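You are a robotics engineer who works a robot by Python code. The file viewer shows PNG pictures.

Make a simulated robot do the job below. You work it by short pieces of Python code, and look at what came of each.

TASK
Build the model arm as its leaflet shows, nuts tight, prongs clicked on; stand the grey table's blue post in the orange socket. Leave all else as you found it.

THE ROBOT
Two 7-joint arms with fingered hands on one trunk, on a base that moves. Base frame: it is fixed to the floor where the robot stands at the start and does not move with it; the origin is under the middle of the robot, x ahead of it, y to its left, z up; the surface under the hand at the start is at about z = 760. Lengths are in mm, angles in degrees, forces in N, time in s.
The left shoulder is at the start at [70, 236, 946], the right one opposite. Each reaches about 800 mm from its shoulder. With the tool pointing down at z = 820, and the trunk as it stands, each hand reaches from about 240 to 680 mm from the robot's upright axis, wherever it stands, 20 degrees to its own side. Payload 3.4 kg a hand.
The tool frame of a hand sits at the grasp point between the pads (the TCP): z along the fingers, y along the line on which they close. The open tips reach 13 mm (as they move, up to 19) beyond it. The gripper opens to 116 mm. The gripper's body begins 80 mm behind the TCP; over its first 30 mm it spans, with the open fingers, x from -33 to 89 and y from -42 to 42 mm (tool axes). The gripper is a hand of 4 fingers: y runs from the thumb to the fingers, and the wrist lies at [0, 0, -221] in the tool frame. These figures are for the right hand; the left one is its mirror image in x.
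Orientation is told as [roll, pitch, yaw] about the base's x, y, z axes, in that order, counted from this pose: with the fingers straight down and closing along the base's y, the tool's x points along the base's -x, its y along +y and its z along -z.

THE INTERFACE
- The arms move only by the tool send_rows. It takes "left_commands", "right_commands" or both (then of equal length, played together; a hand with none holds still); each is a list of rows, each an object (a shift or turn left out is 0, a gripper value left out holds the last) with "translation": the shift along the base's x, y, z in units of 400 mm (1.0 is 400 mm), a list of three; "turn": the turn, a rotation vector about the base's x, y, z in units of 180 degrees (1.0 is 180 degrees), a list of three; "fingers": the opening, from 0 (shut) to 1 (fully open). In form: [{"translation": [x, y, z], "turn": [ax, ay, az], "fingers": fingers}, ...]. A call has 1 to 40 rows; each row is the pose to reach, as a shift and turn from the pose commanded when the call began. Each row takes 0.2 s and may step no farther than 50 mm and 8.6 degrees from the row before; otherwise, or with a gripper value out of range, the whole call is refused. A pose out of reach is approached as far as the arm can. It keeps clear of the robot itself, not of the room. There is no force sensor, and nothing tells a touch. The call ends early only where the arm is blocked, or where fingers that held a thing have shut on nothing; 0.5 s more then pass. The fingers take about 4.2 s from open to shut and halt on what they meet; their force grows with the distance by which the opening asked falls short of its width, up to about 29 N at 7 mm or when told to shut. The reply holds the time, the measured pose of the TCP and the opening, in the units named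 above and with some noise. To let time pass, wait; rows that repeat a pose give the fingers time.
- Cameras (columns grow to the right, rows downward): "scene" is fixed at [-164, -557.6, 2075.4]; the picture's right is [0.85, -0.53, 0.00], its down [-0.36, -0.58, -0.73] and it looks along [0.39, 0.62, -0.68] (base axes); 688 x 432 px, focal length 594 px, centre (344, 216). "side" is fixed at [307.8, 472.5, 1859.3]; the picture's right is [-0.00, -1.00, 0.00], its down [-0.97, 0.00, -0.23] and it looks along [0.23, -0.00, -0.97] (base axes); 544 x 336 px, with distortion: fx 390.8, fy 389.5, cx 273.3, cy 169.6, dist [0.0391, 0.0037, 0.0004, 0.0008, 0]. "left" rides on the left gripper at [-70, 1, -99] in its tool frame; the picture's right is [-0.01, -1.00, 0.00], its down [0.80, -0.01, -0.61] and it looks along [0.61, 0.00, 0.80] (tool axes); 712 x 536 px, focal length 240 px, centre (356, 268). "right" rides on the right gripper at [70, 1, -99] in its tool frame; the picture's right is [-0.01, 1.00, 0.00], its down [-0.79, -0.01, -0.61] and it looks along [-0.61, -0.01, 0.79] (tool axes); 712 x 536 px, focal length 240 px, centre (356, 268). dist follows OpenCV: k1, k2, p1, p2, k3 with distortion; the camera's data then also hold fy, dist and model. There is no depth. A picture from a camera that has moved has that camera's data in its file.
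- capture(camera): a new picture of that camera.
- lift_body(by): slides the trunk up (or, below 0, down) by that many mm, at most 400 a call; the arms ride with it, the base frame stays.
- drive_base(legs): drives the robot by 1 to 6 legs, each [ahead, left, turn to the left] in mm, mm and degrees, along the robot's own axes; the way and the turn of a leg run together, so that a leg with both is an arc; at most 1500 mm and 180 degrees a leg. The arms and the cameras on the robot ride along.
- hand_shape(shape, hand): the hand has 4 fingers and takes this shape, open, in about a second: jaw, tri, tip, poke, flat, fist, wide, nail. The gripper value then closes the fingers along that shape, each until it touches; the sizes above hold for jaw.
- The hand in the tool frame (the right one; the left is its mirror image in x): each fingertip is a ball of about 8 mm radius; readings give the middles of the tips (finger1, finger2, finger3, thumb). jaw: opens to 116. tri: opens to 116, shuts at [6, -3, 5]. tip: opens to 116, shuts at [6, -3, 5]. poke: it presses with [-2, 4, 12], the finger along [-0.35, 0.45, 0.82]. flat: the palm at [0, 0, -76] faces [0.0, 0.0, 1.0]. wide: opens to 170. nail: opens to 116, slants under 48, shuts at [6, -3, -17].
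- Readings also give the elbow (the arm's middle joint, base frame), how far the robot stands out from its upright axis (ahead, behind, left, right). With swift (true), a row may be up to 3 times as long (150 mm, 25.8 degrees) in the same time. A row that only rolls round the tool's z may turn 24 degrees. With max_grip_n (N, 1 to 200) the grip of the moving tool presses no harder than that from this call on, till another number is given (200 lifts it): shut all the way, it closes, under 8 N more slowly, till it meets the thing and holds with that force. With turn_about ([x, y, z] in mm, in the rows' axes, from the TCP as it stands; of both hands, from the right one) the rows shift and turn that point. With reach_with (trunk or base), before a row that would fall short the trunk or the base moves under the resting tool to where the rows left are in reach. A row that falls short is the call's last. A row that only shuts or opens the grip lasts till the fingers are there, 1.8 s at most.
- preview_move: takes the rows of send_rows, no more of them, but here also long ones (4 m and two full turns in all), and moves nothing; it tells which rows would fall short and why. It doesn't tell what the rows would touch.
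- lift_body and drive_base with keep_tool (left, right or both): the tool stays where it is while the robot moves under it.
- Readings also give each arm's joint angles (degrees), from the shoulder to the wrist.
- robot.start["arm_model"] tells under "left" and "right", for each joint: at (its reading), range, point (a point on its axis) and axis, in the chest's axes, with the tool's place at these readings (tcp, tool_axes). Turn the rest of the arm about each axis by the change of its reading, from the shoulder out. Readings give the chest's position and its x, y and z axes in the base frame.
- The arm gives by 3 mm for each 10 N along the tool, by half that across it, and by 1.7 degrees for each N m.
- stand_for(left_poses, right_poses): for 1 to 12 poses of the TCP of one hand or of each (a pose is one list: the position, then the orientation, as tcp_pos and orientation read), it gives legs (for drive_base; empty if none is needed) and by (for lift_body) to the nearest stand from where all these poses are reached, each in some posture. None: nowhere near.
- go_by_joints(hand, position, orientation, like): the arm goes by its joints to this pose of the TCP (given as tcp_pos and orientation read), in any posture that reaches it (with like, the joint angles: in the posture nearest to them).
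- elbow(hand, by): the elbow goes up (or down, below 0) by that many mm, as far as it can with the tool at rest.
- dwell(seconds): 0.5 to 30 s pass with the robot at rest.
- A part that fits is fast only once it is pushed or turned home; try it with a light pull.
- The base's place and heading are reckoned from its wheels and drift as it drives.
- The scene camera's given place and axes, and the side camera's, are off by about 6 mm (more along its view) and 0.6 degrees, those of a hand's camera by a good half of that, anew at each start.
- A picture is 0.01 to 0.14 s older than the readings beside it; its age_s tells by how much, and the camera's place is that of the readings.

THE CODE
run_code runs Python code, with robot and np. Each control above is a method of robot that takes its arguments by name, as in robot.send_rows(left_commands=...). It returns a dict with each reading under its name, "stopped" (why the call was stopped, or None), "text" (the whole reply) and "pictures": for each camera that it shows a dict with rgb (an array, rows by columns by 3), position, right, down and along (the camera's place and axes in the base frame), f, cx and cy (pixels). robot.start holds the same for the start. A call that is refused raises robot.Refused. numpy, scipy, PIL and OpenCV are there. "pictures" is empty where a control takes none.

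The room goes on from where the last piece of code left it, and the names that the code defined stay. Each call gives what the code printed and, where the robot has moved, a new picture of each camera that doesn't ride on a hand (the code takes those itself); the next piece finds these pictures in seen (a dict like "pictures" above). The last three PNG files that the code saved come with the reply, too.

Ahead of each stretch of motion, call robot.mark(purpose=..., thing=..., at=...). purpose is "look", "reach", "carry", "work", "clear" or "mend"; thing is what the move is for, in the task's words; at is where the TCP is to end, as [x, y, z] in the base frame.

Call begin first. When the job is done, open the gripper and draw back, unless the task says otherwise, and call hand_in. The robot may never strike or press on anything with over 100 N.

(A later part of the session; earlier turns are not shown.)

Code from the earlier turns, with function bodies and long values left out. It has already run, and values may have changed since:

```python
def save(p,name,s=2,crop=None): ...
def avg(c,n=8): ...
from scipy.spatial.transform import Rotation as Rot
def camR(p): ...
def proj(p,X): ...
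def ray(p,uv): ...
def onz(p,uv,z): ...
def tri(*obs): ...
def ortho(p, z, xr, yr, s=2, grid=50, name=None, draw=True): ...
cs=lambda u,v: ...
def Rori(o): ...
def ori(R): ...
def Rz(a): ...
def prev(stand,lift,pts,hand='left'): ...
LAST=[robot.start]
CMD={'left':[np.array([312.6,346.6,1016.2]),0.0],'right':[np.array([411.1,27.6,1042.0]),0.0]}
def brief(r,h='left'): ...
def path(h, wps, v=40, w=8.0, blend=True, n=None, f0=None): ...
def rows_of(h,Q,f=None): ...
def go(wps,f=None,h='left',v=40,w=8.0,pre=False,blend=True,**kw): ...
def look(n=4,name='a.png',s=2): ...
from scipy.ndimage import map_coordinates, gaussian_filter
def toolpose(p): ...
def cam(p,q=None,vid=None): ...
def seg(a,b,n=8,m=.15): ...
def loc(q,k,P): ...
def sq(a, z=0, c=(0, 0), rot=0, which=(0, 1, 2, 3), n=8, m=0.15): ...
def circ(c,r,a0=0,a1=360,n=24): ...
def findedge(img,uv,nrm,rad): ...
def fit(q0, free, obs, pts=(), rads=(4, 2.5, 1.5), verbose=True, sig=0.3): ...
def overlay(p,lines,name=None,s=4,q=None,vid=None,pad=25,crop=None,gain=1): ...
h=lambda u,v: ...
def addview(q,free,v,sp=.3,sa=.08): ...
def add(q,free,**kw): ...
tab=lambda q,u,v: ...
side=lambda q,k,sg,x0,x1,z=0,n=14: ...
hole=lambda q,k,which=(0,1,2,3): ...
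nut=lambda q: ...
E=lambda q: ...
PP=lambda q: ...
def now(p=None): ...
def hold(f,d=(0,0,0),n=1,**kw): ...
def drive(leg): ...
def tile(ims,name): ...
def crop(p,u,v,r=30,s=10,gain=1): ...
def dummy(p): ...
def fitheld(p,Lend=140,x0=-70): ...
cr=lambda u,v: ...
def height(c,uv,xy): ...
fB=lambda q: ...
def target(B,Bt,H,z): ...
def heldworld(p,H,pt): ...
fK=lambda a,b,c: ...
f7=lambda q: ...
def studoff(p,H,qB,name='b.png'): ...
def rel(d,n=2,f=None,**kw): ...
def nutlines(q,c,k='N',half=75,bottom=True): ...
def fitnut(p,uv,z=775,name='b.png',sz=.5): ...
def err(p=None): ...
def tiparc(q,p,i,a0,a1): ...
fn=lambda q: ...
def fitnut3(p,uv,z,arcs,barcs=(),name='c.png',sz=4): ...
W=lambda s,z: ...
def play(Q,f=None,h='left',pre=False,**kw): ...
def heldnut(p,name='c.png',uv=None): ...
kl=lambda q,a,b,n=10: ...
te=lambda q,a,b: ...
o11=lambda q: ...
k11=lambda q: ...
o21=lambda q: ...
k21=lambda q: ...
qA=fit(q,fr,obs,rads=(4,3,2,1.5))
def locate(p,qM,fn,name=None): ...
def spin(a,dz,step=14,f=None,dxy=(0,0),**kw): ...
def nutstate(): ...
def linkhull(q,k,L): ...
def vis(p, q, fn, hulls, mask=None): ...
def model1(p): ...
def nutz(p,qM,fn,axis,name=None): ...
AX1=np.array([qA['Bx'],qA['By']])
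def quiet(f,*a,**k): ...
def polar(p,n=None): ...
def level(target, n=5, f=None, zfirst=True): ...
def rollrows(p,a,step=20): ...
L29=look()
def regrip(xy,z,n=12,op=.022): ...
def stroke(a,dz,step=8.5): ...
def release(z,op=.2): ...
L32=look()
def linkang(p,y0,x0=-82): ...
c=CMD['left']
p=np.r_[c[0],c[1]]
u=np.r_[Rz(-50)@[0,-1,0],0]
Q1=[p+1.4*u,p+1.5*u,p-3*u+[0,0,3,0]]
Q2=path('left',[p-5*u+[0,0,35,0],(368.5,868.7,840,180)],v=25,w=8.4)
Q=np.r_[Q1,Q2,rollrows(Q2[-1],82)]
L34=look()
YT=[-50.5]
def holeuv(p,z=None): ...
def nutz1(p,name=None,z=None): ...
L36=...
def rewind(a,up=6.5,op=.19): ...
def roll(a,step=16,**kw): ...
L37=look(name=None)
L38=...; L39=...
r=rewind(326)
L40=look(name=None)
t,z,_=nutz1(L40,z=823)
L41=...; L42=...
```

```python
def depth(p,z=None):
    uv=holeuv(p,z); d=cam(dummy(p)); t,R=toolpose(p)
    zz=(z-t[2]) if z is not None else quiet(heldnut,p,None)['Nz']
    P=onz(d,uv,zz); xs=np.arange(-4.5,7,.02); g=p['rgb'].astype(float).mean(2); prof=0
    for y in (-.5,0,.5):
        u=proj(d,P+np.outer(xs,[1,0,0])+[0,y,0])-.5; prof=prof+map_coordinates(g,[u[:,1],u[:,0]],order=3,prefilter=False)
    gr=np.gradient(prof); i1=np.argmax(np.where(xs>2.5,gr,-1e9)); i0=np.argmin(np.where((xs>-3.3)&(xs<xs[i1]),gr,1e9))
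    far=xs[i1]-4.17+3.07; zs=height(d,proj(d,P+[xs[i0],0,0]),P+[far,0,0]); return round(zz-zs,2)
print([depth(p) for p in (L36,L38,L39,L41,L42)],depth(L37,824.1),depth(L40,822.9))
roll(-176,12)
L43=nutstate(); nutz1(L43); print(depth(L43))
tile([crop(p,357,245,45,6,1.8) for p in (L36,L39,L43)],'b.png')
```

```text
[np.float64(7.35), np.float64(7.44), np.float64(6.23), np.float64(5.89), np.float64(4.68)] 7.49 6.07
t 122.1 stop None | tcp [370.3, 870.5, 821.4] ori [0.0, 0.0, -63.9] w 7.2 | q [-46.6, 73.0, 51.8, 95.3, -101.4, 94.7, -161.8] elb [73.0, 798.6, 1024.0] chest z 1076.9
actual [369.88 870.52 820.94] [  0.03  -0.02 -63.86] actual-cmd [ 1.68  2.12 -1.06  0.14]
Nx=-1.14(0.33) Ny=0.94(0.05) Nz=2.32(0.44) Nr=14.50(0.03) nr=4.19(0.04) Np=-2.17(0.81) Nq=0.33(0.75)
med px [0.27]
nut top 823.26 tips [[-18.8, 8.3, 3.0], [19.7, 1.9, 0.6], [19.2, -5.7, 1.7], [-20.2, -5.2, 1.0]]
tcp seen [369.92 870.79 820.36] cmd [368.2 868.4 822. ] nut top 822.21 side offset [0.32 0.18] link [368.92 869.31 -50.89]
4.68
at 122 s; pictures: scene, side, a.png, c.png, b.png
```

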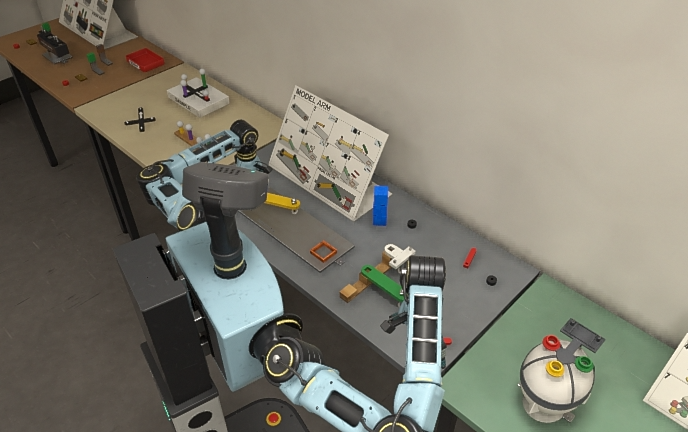

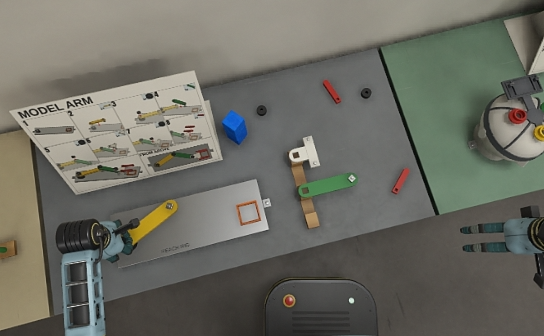

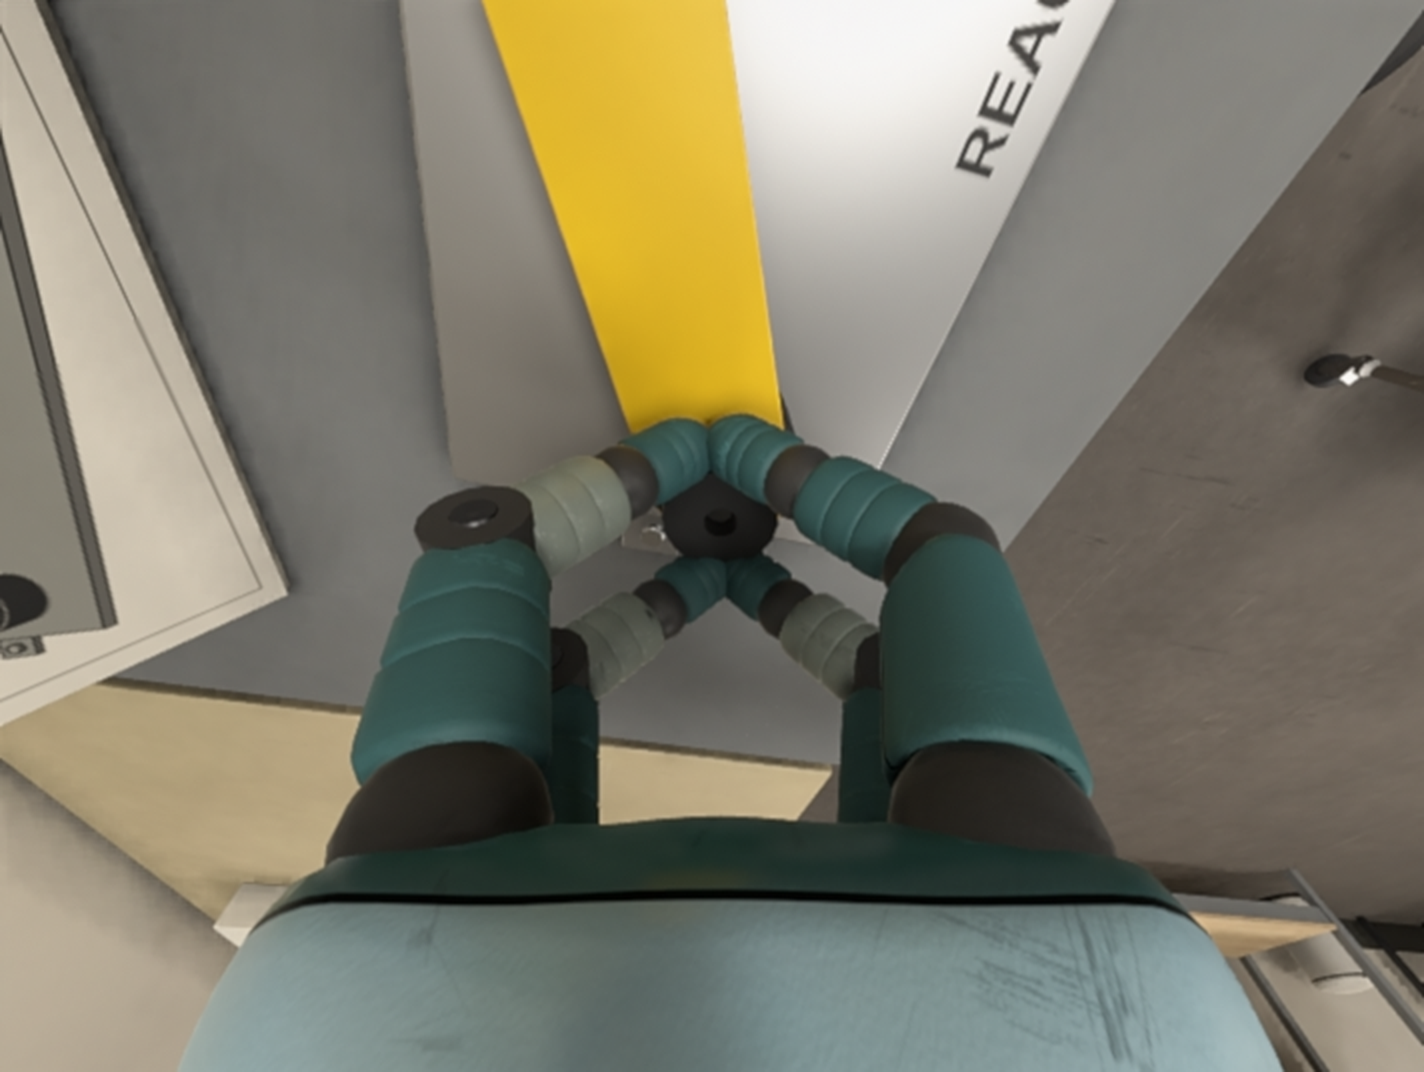

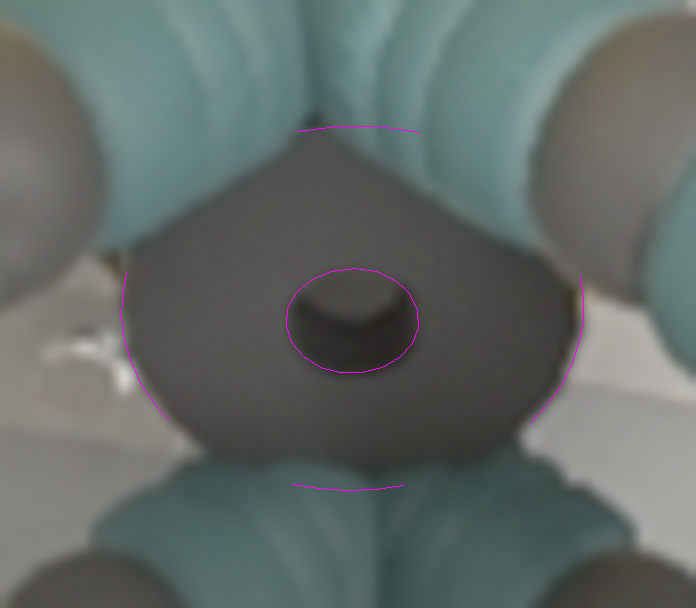

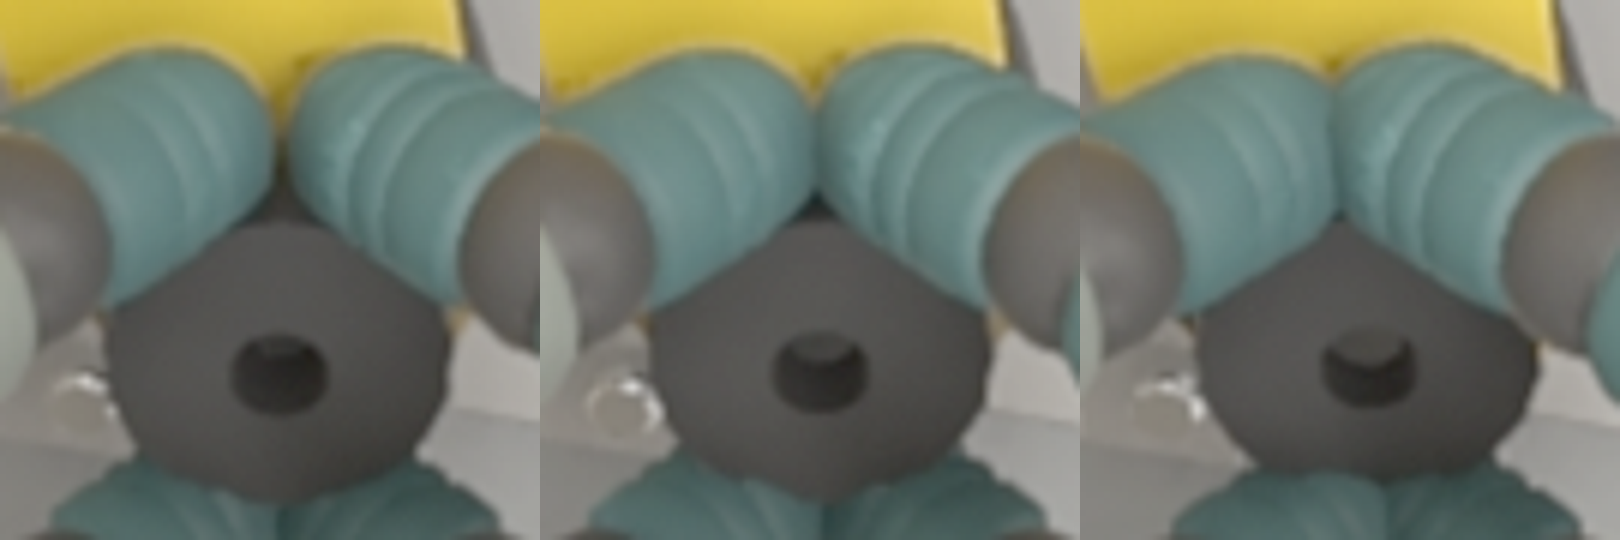

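```python
def phase(p,ax,z,arcs=((-75,75),),barcs=((135,225),),name=None):
    c=cam(p); n=quiet(fitnut,p,proj(c,[ax[0],ax[1],z]),z=z,name=None,sz=.3); P=np.array([n['Nx'],n['Ny'],n['Nz']]); d=P-c['position']; a=np.degrees(np.arctan2(d[1],d[0])); out=[];Ls=[]
    for (a0,a1),dz in [(x,0) for x in arcs]+[(x,-n['nh']) for x in barcs]:
        th=np.arange(a+a0,a+a1,1.); t=np.radians(th); r=np.arange(13.4,15.8,.03)
        X=np.stack([P[0]+r[:,None]*np.cos(t),P[1]+r[:,None]*np.sin(t),np.full((len(r),len(t)),P[2]+dz)],-1); uv=proj(c,X)-.5
        im=np.stack([map_coordinates(p['rgb'][...,k].astype(float),[uv[...,1],uv[...,0]],order=3,prefilter=False) for k in range(3)],-1)
        g=np.linalg.norm(np.gradient(im,axis=0),axis=-1)**4; re=(g*r[:,None]).sum(0)/g.sum(0); s=(th-th.mean())/50
        A=np.stack([np.cos(20*t),np.sin(20*t),1+0*s,s,s*s,s**3],1); k=np.linalg.lstsq(A,re,rcond=None)[0]
        out.append((round(float(np.degrees(np.arctan2(k[1],k[0]))/20%18),1),round(float(np.hypot(k[0],k[1])),3),round(float((re-A@k).std()),3)))
    print('nut',P.round(2),'phase, amp, rms',out); return out
for p,z in((L29,826.3),(L34,825.2),(L37,824.1),(L40,822.9)): phase(p,AX1,z)
def pinchpose(ax,psi,z): return np.r_[np.array(ax)-19*np.array([np.cos(np.radians(psi)),np.sin(np.radians(psi))]),z,psi]
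c=CMD['left']; p=np.r_[c[0],c[1]]; ax=AX1-[.9,.9]
Q=[p+[0,0,z,0] for z in (1.0,2.2,3.5,5,7)]; Q=np.r_[Q,rollrows(Q[-1],110,22)]
T=pinchpose(ax,60,823.2); a=Q[-1]
Q=np.r_[Q,[a+(T-a)*[.5,.5,0,.5],a+(T-a)*[1,1,.3,1],T]]
play(Q,f=.37)
e=err(); L44=look(); phase(L44,AX1,822); print(LAST[-1]['left_fingertips'])
```

```text
nut [369.21 869.57 826.3 ] phase, amp, rms [(3.9, 0.027, 0.059), (8.6, 0.047, 0.065)]
nut [369.77 870.58 825.21] phase, amp, rms [(7.1, 0.021, 0.071), (7.0, 0.08, 0.086)]
nut [369.23 870.25 824.06] phase, amp, rms [(0.3, 0.028, 0.074), (4.6, 0.066, 0.068)]
nut [369.04 868.81 822.9 ] phase, amp, rms [(16.8, 0.018, 0.05), (0.6, 0.066, 0.07)]
t 125.5 stop None | tcp [359.2, 853.7, 823.3] ori [0.1, 0.0, 59.9] w 43.7 | q [-44.9, 69.4, 52.4, 100.5, -103.3, 98.1, -35.8] elb [62.0, 796.3, 1005.1] chest z 1075.2
actual [359.62 853.31 824.01] [ 0.09  0.02 59.91] actual-cmd [ 1.04  1.31  0.81 -0.09]
nut [369.07 867.81 822.02] phase, amp, rms [(15.1, 0.026, 0.082), (8.6, 0.105, 0.061)]
[[-18.7, 29.0, 4.7], [18.8, 30.4, 3.6], [18.6, -30.2, 3.9], [-17.2, -29.8, 4.3]]
at 126 s; pictures: scene, side, a.png
```

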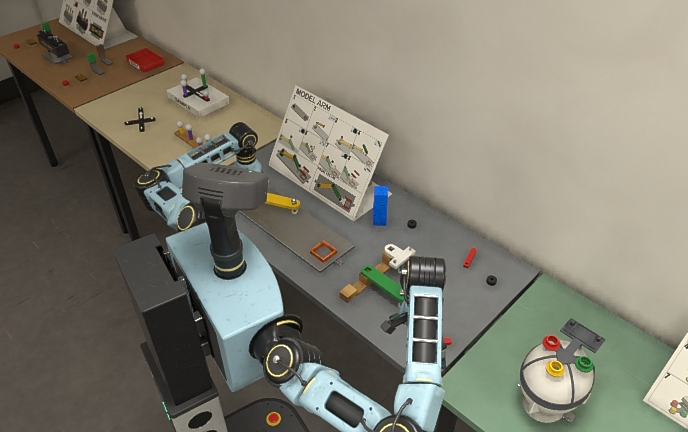

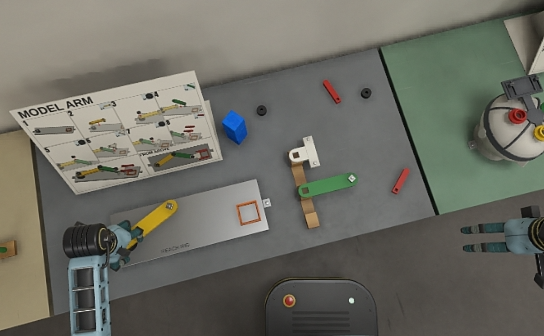

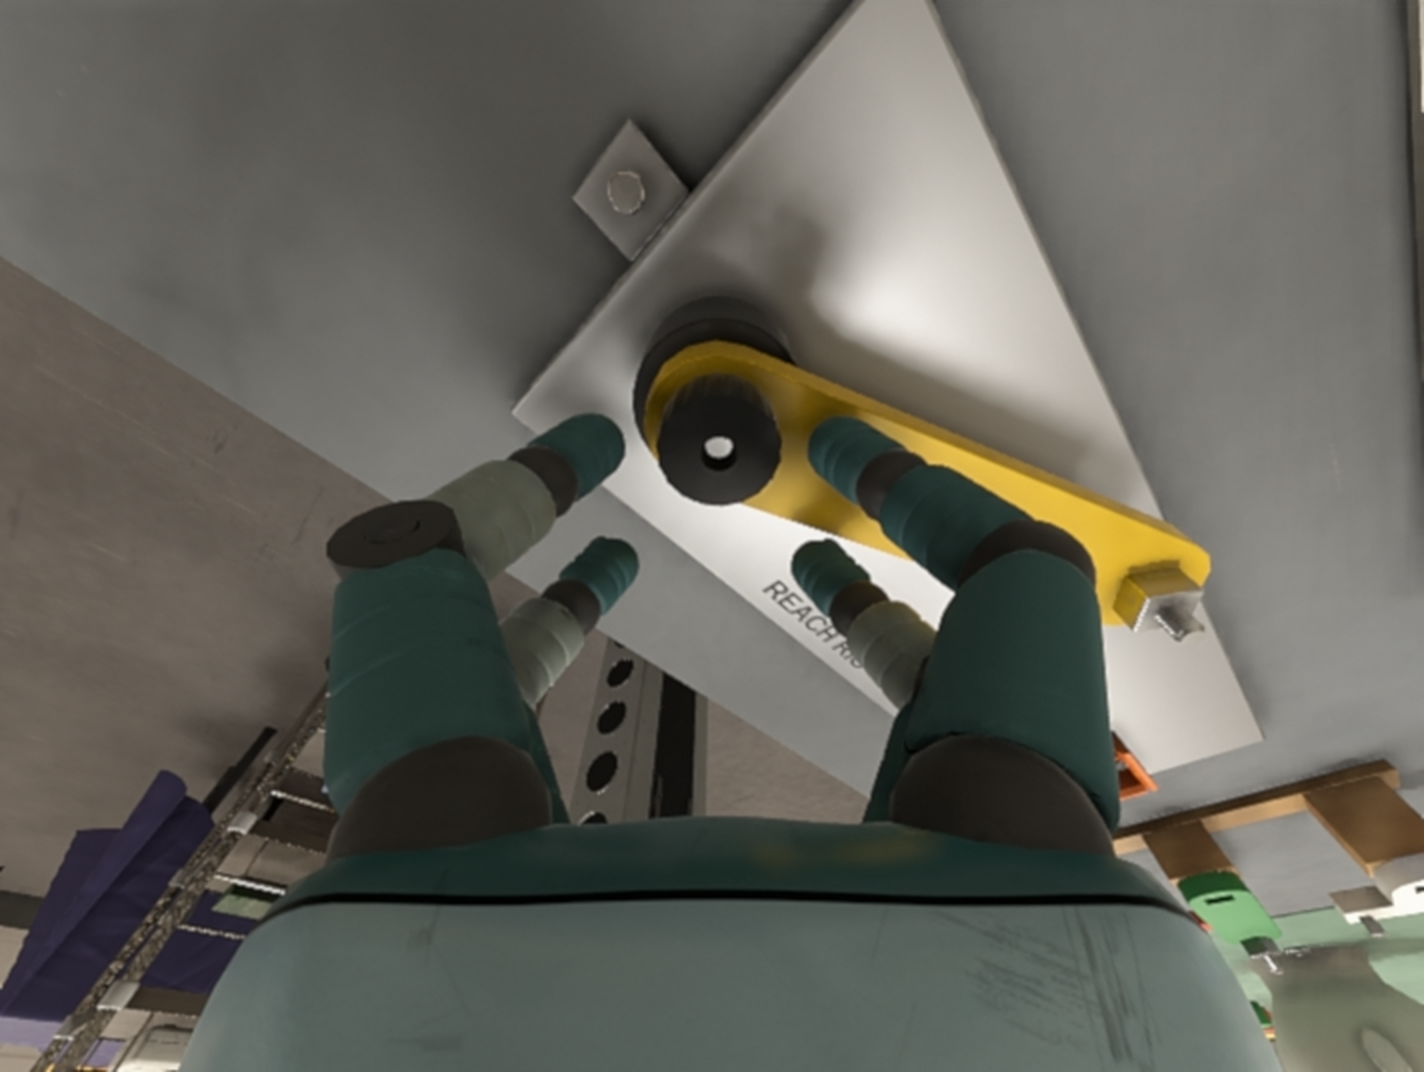

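```python
def rim(p,P,th):
    c=cam(p); t=np.radians(th); r=np.arange(13.4,15.8,.03)
    X=np.stack([P[0]+r[:,None]*np.cos(t),P[1]+r[:,None]*np.sin(t),np.full((len(r),len(t)),P[2])],-1); uv=proj(c,X)-.5
    im=np.stack([map_coordinates(p['rgb'][...,k].astype(float),[uv[...,1],uv[...,0]],order=3,prefilter=False) for k in range(3)],-1)
    g=np.linalg.norm(np.gradient(im,axis=0),axis=-1)**4; return (g*r[:,None]).sum(0)/g.sum(0)
def harm(th,re,N):
    t=np.radians(th); s=(th-th.mean())/50; A=np.stack([np.cos(N*t),np.sin(N*t),1+0*s,s,s*s],1); k=np.linalg.lstsq(A,re,rcond=None)[0]
    return round(float(np.degrees(np.arctan2(k[1],k[0]))/N%(360/N)),1),round(float(np.hypot(k[0],k[1])),3),round(float((re-A@k).std()),3)
P=onz(cam(L32),h(720,56),825.2); th=np.arange(-110,14,1.); re=rim(L32,P,th); print([(N,harm(th,re,N)) for N in range(14,25)])
NK=max(range(14,25),key=lambda N:harm(th,re,N)[1])
def phase(p,ax,z,arcs=((-75,75),),barcs=((135,225),)):
    c=cam(p); n=quiet(fitnut,p,proj(c,[ax[0],ax[1],z]),z=z,name=None,sz=.3); P=np.array([n['Nx'],n['Ny'],n['Nz']]); d=P-c['position']; a=np.degrees(np.arctan2(d[1],d[0])); out=[]
    for (a0,a1),dz in [(x,0) for x in arcs]+[(x,-n['nh']) for x in barcs]:
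        th=np.arange(a+a0,a+a1,1.); out.append(harm(th,rim(p,P+[0,0,dz],th),NK))
    t,R=toolpose(p); print('nut',P.round(2),'in tool',(R.T@(P-t)).round(1),'phase, amp, rms',out); return out
for p,z in((L29,826.3),(L34,825.2),(L37,824.1),(L40,822.9),(L44,822)): phase(p,AX1,z)
```

```text
[(14, (0.1, 0.046, 0.151)), (15, (19.5, 0.026, 0.154)), (16, (5.9, 0.053, 0.15)), (17, (2.1, 0.147, 0.115)), (18, (19.0, 0.211, 0.045)), (19, (15.4, 0.203, 0.06)), (20, (12.0, 0.128, 0.125)), (21, (9.0, 0.034, 0.153)), (22, (14.2, 0.031, 0.153)), (23, (11.3, 0.042, 0.152)), (24, (7.9, 0.015, 0.154))]
nut [369.21 869.57 826.3 ] in tool [1.1 1.1 4.1] phase, amp, rms [(0.8, 0.024, 0.06), (0.9, 0.078, 0.064)]
nut [369.77 870.58 825.21] in tool [ 1.3 -0.6 15.8] phase, amp, rms [(18.8, 0.04, 0.069), (18.1, 0.132, 0.056)]
nut [369.23 870.25 824.06] in tool [-0.6  0.4  3.1] phase, amp, rms [(9.5, 0.023, 0.075), (16.1, 0.103, 0.039)]
nut [369.04 868.81 822.9 ] in tool [-0.1  0.1  5.9] phase, amp, rms [(11.1, 0.01, 0.073), (11.0, 0.104, 0.047)]
nut [369.07 867.81 822.02] in tool [-17.4  -0.4   2.7] phase, amp, rms [(4.3, 0.072, 0.07), (4.4, 0.055, 0.089)]
at 126 s; pictures: none, as the robot has not moved
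```

```python
ax=AX1-[.4,.6]
T=pinchpose(ax,60,821.8)
play([T,T],f=[.3,0],max_grip_n=200)
e=err(); L45=look(name=None); print(LAST[-1]['left_fingertips']); phase(L45,AX1,822,arcs=((-55,55),))
def orbit(ax,a,z=None,step=7):
    c=CMD['left']; n=int(np.ceil(abs(a)/step)); z=c[0][2] if z is None else z
    return play([pinchpose(ax,c[1]+a*(i+1)/n,z) for i in range(n)])
orbit(ax,-50)
e=err(); L46=look(); print(LAST[-1]['left_fingertips']); phase(L46,AX1,822,arcs=((-55,55),))
tile([crop(p,357,225,50,7,1.8) for p in (L45,L46)],'b.png')
```

```text
t 128.4 stop None | tcp [360.0, 853.6, 821.5] ori [0.4, 0.1, 59.7] w 17.2 | q [-44.9, 69.6, 52.0, 100.4, -103.2, 97.8, -36.1] elb [62.2, 795.6, 1010.4] chest z 1075.2
actual [360.03 852.52 822.04] [ 0.3   0.23 59.36] actual-cmd [ 0.95  0.21  0.24 -0.64]
[[-18.7, 20.0, 4.2], [19.2, 5.0, 3.7], [18.6, -5.9, 4.0], [-18.2, -19.0, 3.1]]
nut [368.96 868.06 822.16] in tool [-18.8   0.8   0.3] phase, amp, rms [(4.5, 0.053, 0.061), (13.9, 0.078, 0.087)]
t 130.6 stop None | tcp [354.9, 866.6, 820.9] ori [0.2, 0.3, 9.8] w 16.8 | q [-46.7, 68.6, 54.5, 99.0, -103.7, 97.7, -88.5] elb [59.0, 795.5, 1011.4] chest z 1075.8
actual [354.94 866.08 820.84] [0.06 0.14 9.83] actual-cmd [ 5.07  0.62 -0.96 -0.17]
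[[-18.9, 19.3, 4.3], [19.2, 5.0, 3.7], [18.6, -5.9, 4.0], [-19.8, -19.4, 3.1]]
nut [370.28 868.41 821.94] in tool [-15.6   0.2  -1.2] phase, amp, rms [(0.6, 0.056, 0.031), (18.7, 0.11, 0.107)]
at 131 s; pictures: scene, side, a.png, b.png
```

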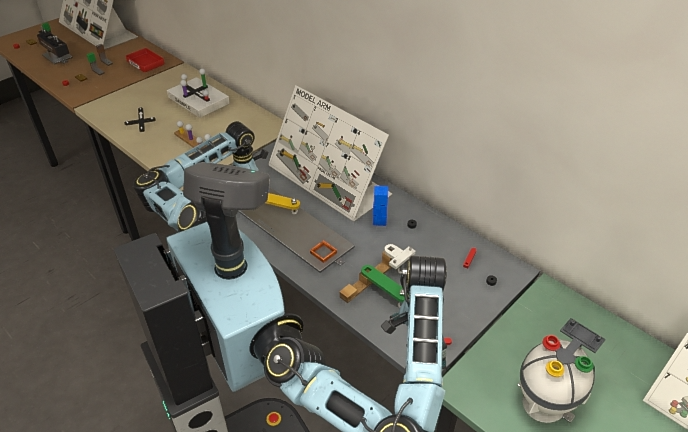

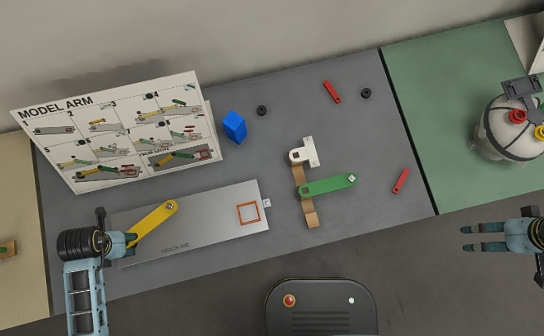

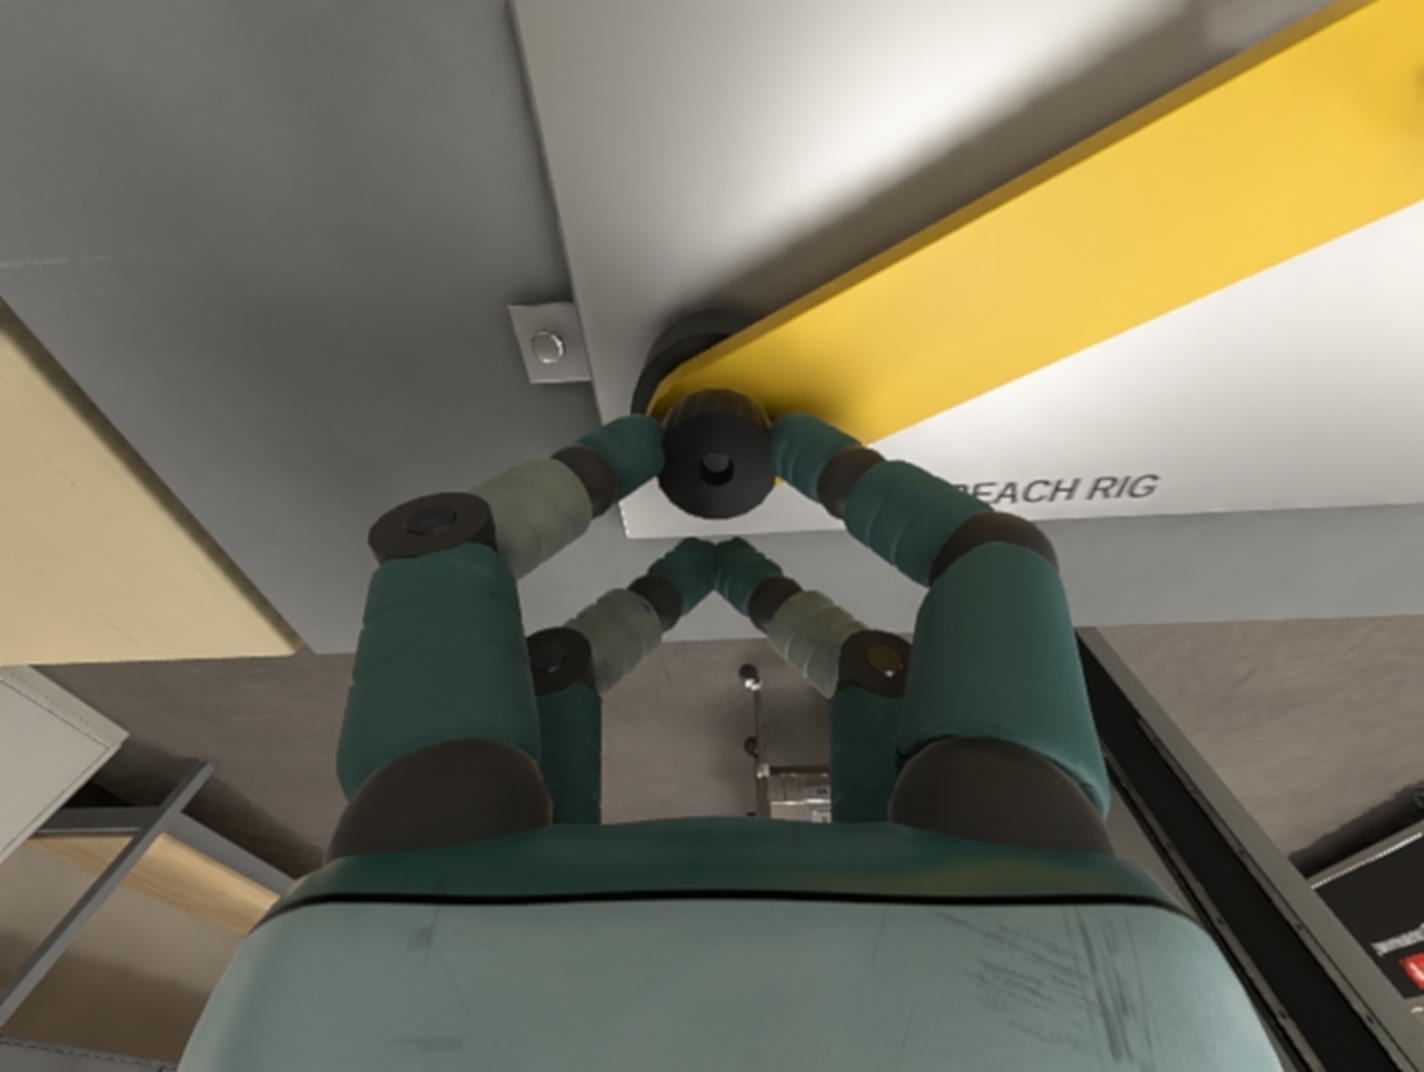

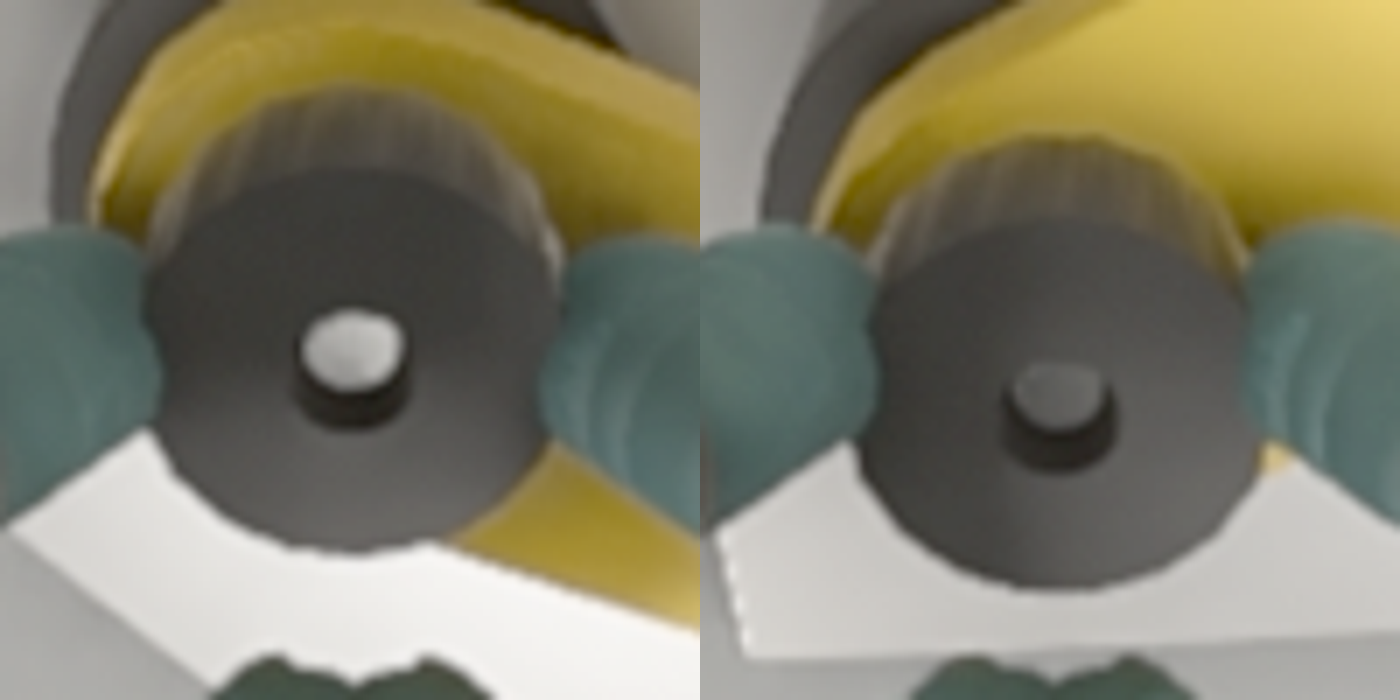

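```python
AM=robot.start['arm_model']['left']
def fk(r,chest=True):
    p=np.array(AM['tcp'],float); R=np.array(AM['tool_axes']).T
    for i in range(6,-1,-1):
        Ri=Rot.from_rotvec(np.array(AM['axis'][i])/np.linalg.norm(AM['axis'][i])*np.radians(r['left_joint angles'][i]-AM['at'][i])).as_matrix(); p=Ri@(p-AM['point'][i])+AM['point'][i]; R=Ri@R
    C=np.array(r['chest axes']).T; return C@p+r['chest position'],ori(C@R)
for r in LAST[-9:]:
    p,o=fk(r); print(r['t'],r['robot x, y, heading'],r['right_tcp_pos'],r['chest position'],r['chest axes'][0],r['left_tcp_pos'],r['left_orientation'],(p-r['left_tcp_pos']).round(1),o.round(1))
for p in (L44,L45,L46): nutz1(p,z=822)
```

```text
102.3 [29.3, 295.8, -0.2] [356.7, 1.6, 1019.8] [32.8, 295.8, 1075.7] [1.0, -0.0035, -0.0017] [369.0, 869.1, 820.7] [0.2, -0.1, -98.3] [-0.2 -0.3  2.8] [  0.4   0.1 -98.3]
107.8 [29.3, 295.8, -0.2] [357.8, 4.1, 1018.6] [32.1, 297.5, 1074.5] [1.0, -0.0034, -0.0016] [369.2, 869.2, 820.2] [0.0, 0.1, -64.0] [-1.7  0.4  1.4] [  0.1   0.2 -64. ]
113.4 [29.3, 295.8, -0.2] [358.2, 3.0, 1020.2] [32.1, 295.7, 1077.1] [1.0, -0.0035, -0.0014] [369.7, 870.8, 827.2] [0.1, -0.1, -98.4] [-1.7 -1.8  3.6] [  0.2  -0.  -98.2]
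115.0 [29.3, 295.8, -0.2] [358.3, 2.9, 1020.2] [32.4, 295.6, 1077.1] [1.0, -0.0035, -0.0017] [369.8, 870.1, 821.3] [0.1, -0.1, -98.3] [-1.8 -1.5  3.2] [  0.2   0.  -98.2]
118.1 [29.3, 295.8, -0.2] [358.3, 2.7, 1020.1] [32.3, 295.4, 1076.7] [1.0, -0.0035, -0.0016] [369.2, 868.6, 821.9] [0.1, -0.3, 111.8] [-2.2 -1.   1.4] [  0.   -0.4 111.8]
122.1 [29.3, 295.8, -0.2] [358.3, 3.0, 1019.9] [31.9, 297.6, 1076.9] [1.0, -0.0034, -0.0017] [370.3, 870.5, 821.4] [0.0, 0.0, -63.9] [-1.9  0.1  1.6] [  0.3   0.1 -63.9]
125.5 [29.3, 295.8, -0.2] [358.4, 3.4, 1019.0] [32.4, 296.6, 1075.2] [1.0, -0.0035, -0.0014] [359.2, 853.7, 823.3] [0.1, 0.0, 59.9] [-0.7 -0.1  1.2] [ 0.1  0.  60. ]
128.4 [29.3, 295.8, -0.2] [358.4, 3.4, 1018.9] [32.6, 296.6, 1075.2] [1.0, -0.0036, -0.0016] [360.0, 853.6, 821.5] [0.4, 0.1, 59.7] [-0.6 -0.7  1.4] [ 0.2  0.1 59.5]
130.6 [29.4, 295.8, -0.2] [358.2, 2.9, 1019.6] [32.1, 294.9, 1075.8] [1.0, -0.0041, -0.0029] [354.9, 866.6, 820.9] [0.2, 0.3, 9.8] [-3.6 -1.8  2.4] [ 0.2 -0.   9.9]
tcp seen [359.97 853.95 824.85] cmd [358.58 852.01 823.2 ] nut top 839.4 side offset [-0.61  0.34] link [368.46 868.94 -51.07]
tcp seen [360.6  853.29 823.61] cmd [359.08 852.31 821.8 ] nut top 839.43 side offset [ 0.1  -0.06] link [370.85 870.87 -51.1 ]
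tcp seen [354.   867.   822.64] cmd [349.86 865.46 821.8 ] nut top 837.3 side offset [-0.58  4.89] link [368.27 868.78 -50.83]
at 131 s; pictures: none, as the robot has not moved
```

```python
c=CMD['left']; p=np.r_[c[0],c[1]]
T=pinchpose(ax,34,823.9)
play([p+[0,0,1,0],p+[0,0,2.5,0],pinchpose(ax,18,825),pinchpose(ax,26,825),T,T],f=[.34,.34,.34,.34,.34,0])
e=err(); L47=look(8,name=None); print(LAST[-1]['left_fingertips']); phase(L47,AX1,821.7,arcs=((-55,55),))
orbit(ax,-10,step=5)
e=err(); L48=look(8,name=None); print(LAST[-1]['left_fingertips']); phase(L48,AX1,821.7,arcs=((-55,55),))
def ribs(p,axw,z):
    c=cam(p); n=quiet(fitnut,p,proj(c,[axw[0],axw[1],z]),z=z,name=None,sz=.3); P=np.array([n['Nx'],n['Ny'],n['Nz']]); d=c['position']-P; a=np.degrees(np.arctan2(d[1],d[0]))
    th=np.arange(a-50,a+50,.25); t=np.radians(th); zz=np.arange(-2,-12.5,-.2)
    X=np.stack([P[0]+14.5*np.cos(t)+0*zz[:,None],P[1]+14.5*np.sin(t)+0*zz[:,None],P[2]+zz[:,None]+0*t],-1); uv=proj(c,X)-.5
    g=map_coordinates(p['rgb'][...,0].astype(float),[uv[...,1],uv[...,0]],order=3,prefilter=False); return harm(th,np.log(g.mean(0)+3),18)
print([ribs(p,AX1,821.7) for p in (L44,L45,L46,L47,L48)])
tile([crop(p,357,225,40,9,1.8) for p in (L47,L48)],'b.png')
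```

```text
t 134.6 stop None | tcp [353.2, 858.9, 822.1] ori [0.2, -0.1, 33.7] w 18.3 | q [-47.2, 68.5, 54.7, 100.7, -103.5, 97.8, -63.1] elb [54.4, 797.0, 1014.0] chest z 1076.7
actual [353.52 858.5  822.75] [ 0.19 -0.08 33.63] actual-cmd [ 0.7   0.37 -1.15 -0.37]
[[-19.2, 19.7, 4.0], [19.7, 5.2, 3.3], [18.8, -5.0, 2.6], [-17.9, -18.9, 2.2]]
nut [368.96 868.59 821.7 ] in tool [-18.4   0.3   1.7] phase, amp, rms [(0.3, 0.032, 0.115), (19.4, 0.114, 0.143)]
t 135.9 stop None | tcp [352.6, 861.9, 822.4] ori [0.3, 0.2, 24.2] w 18.2 | q [-47.4, 68.7, 55.0, 100.1, -103.3, 98.0, -73.1] elb [56.4, 795.7, 1010.7] chest z 1076.7
actual [352.63 861.67 823.67] [ 0.18  0.35 24.23] actual-cmd [ 1.41  0.64 -0.23  0.23]
[[-19.4, 18.6, 4.1], [19.7, 5.2, 3.3], [18.8, -5.0, 2.6], [-18.9, -18.5, 3.3]]
nut [368.57 868.98 821.74] in tool [-17.6   0.3   3.1] phase, amp, rms [(0.6, 0.065, 0.04), (18.7, 0.092, 0.107)]
[(11.5, 0.057, 0.037), (11.7, 0.004, 0.032), (8.5, 0.04, 0.034), (9.4, 0.06, 0.034), (8.9, 0.06, 0.03)]
at 136 s; pictures: scene, side, b.png
```

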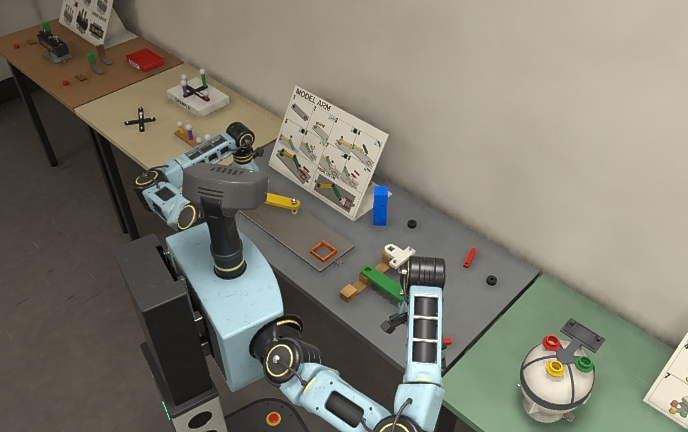

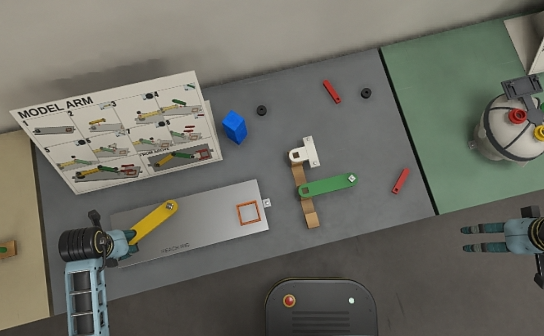

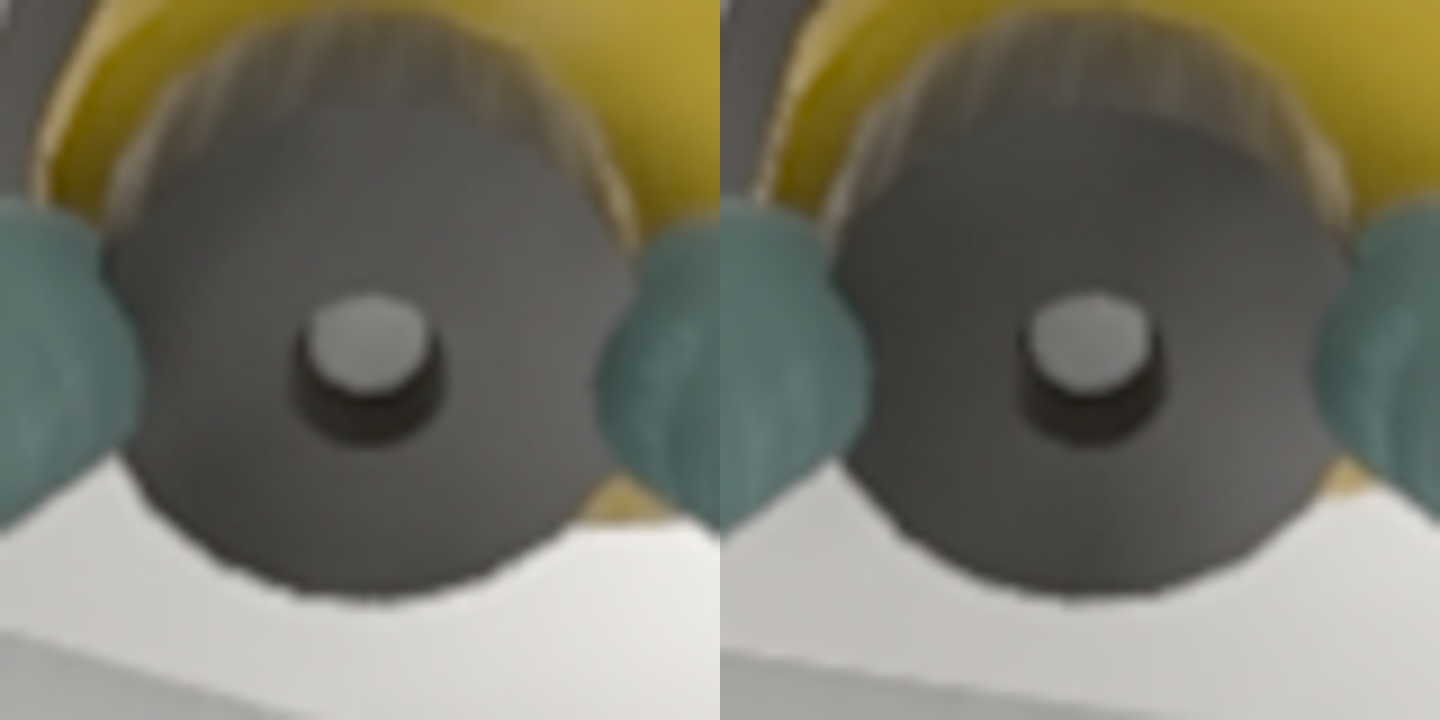

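```python
c=CMD['left']; p=np.r_[c[0],c[1]]; T=np.r_[ax,823.6,32]
play([p,(p+T)/2,T,T,T],f=[.3,.3,.25,.12,0])
e=err(); L49=look(name=None); print(LAST[-1]['left_fingertips'])
tz=np.mean([t[2] for t in LAST[-1]['left_fingertips']]); zc=CMD['left'][0][2]+e[2]-max(t[2] for t in LAST[-1]['left_fingertips']); dz=min(0,818.9-zc); print(zc,dz)
stroke(-24,dz,step=6)
e=err(); L50=look(name=None); print(LAST[-1]['left_fingertips'])
tile([crop(p,357,245,45,7,1.8) for p in (L49,L50)],'b.png')
robot.mark(purpose='clear',thing='first nut',at=[369,869,850])
c=CMD['left']; p=np.r_[c[0],c[1]]
play([p+[0,0,z,0] for z in (1,2,3,5,9,16)],f=.36)
L51=look(8); phase(L51,AX1,821.7,arcs=((-55,55),)); print(ribs(L51,AX1,821.7)); nutz1(L51,z=821.7)
```

```text
t 139.4 stop None | tcp [369.3, 868.8, 828.3] ori [0.1, 0.3, 31.9] w 4.0 | q [-45.7, 73.6, 51.8, 94.8, -101.0, 96.1, -66.0] elb [76.5, 797.3, 1025.2] chest z 1076.1
actual [369.79 868.48 829.21] [ 0.16  0.27 31.87] actual-cmd [ 1.22 -0.28  5.61 -0.13]
[[-18.6, 7.1, 3.9], [18.8, 7.0, 2.9], [19.2, -10.1, 3.8], [-17.6, -9.1, 3.7]]
825.3128810467177 -6.412881046717757
t 140.8 stop None | tcp [367.2, 869.9, 826.8] ori [0.5, -0.5, 8.1] w 1.5 | q [-45.9, 72.7, 52.2, 95.5, -101.9, 95.4, -89.9] elb [71.2, 798.9, 1020.1] chest z 1076.1
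actual [367.53 869.42 827.22] [ 0.44 -0.63  8.15] actual-cmd [-1.05  0.66 10.03  0.15]
[[-19.7, 6.3, 4.0], [19.4, -0.9, -0.1], [19.1, -9.5, 5.7], [-20.0, 1.3, -0.3]]
t 143.1 stop None | tcp [369.4, 869.4, 831.8] ori [0.2, -0.1, 8.0] w 41.5 | q [-45.4, 72.9, 53.0, 95.7, -101.4, 97.1, -89.8] elb [75.0, 800.6, 1025.2] chest z 1075.6
nut [368.41 869.58 821.71] in tool [ 1.3  0.2 12.2] phase, amp, rms [(0.5, 0.042, 0.052), (19.7, 0.105, 0.096)]
(8.5, 0.041, 0.039)
tcp seen [370.57 869.12 835.67] cmd [368.58 868.76 833.19] nut top 822.92 side offset [ 0.06 -0.35] link [368.3  868.81 -50.8 ]
at 143 s; pictures: scene, side, b.png, a.png
```

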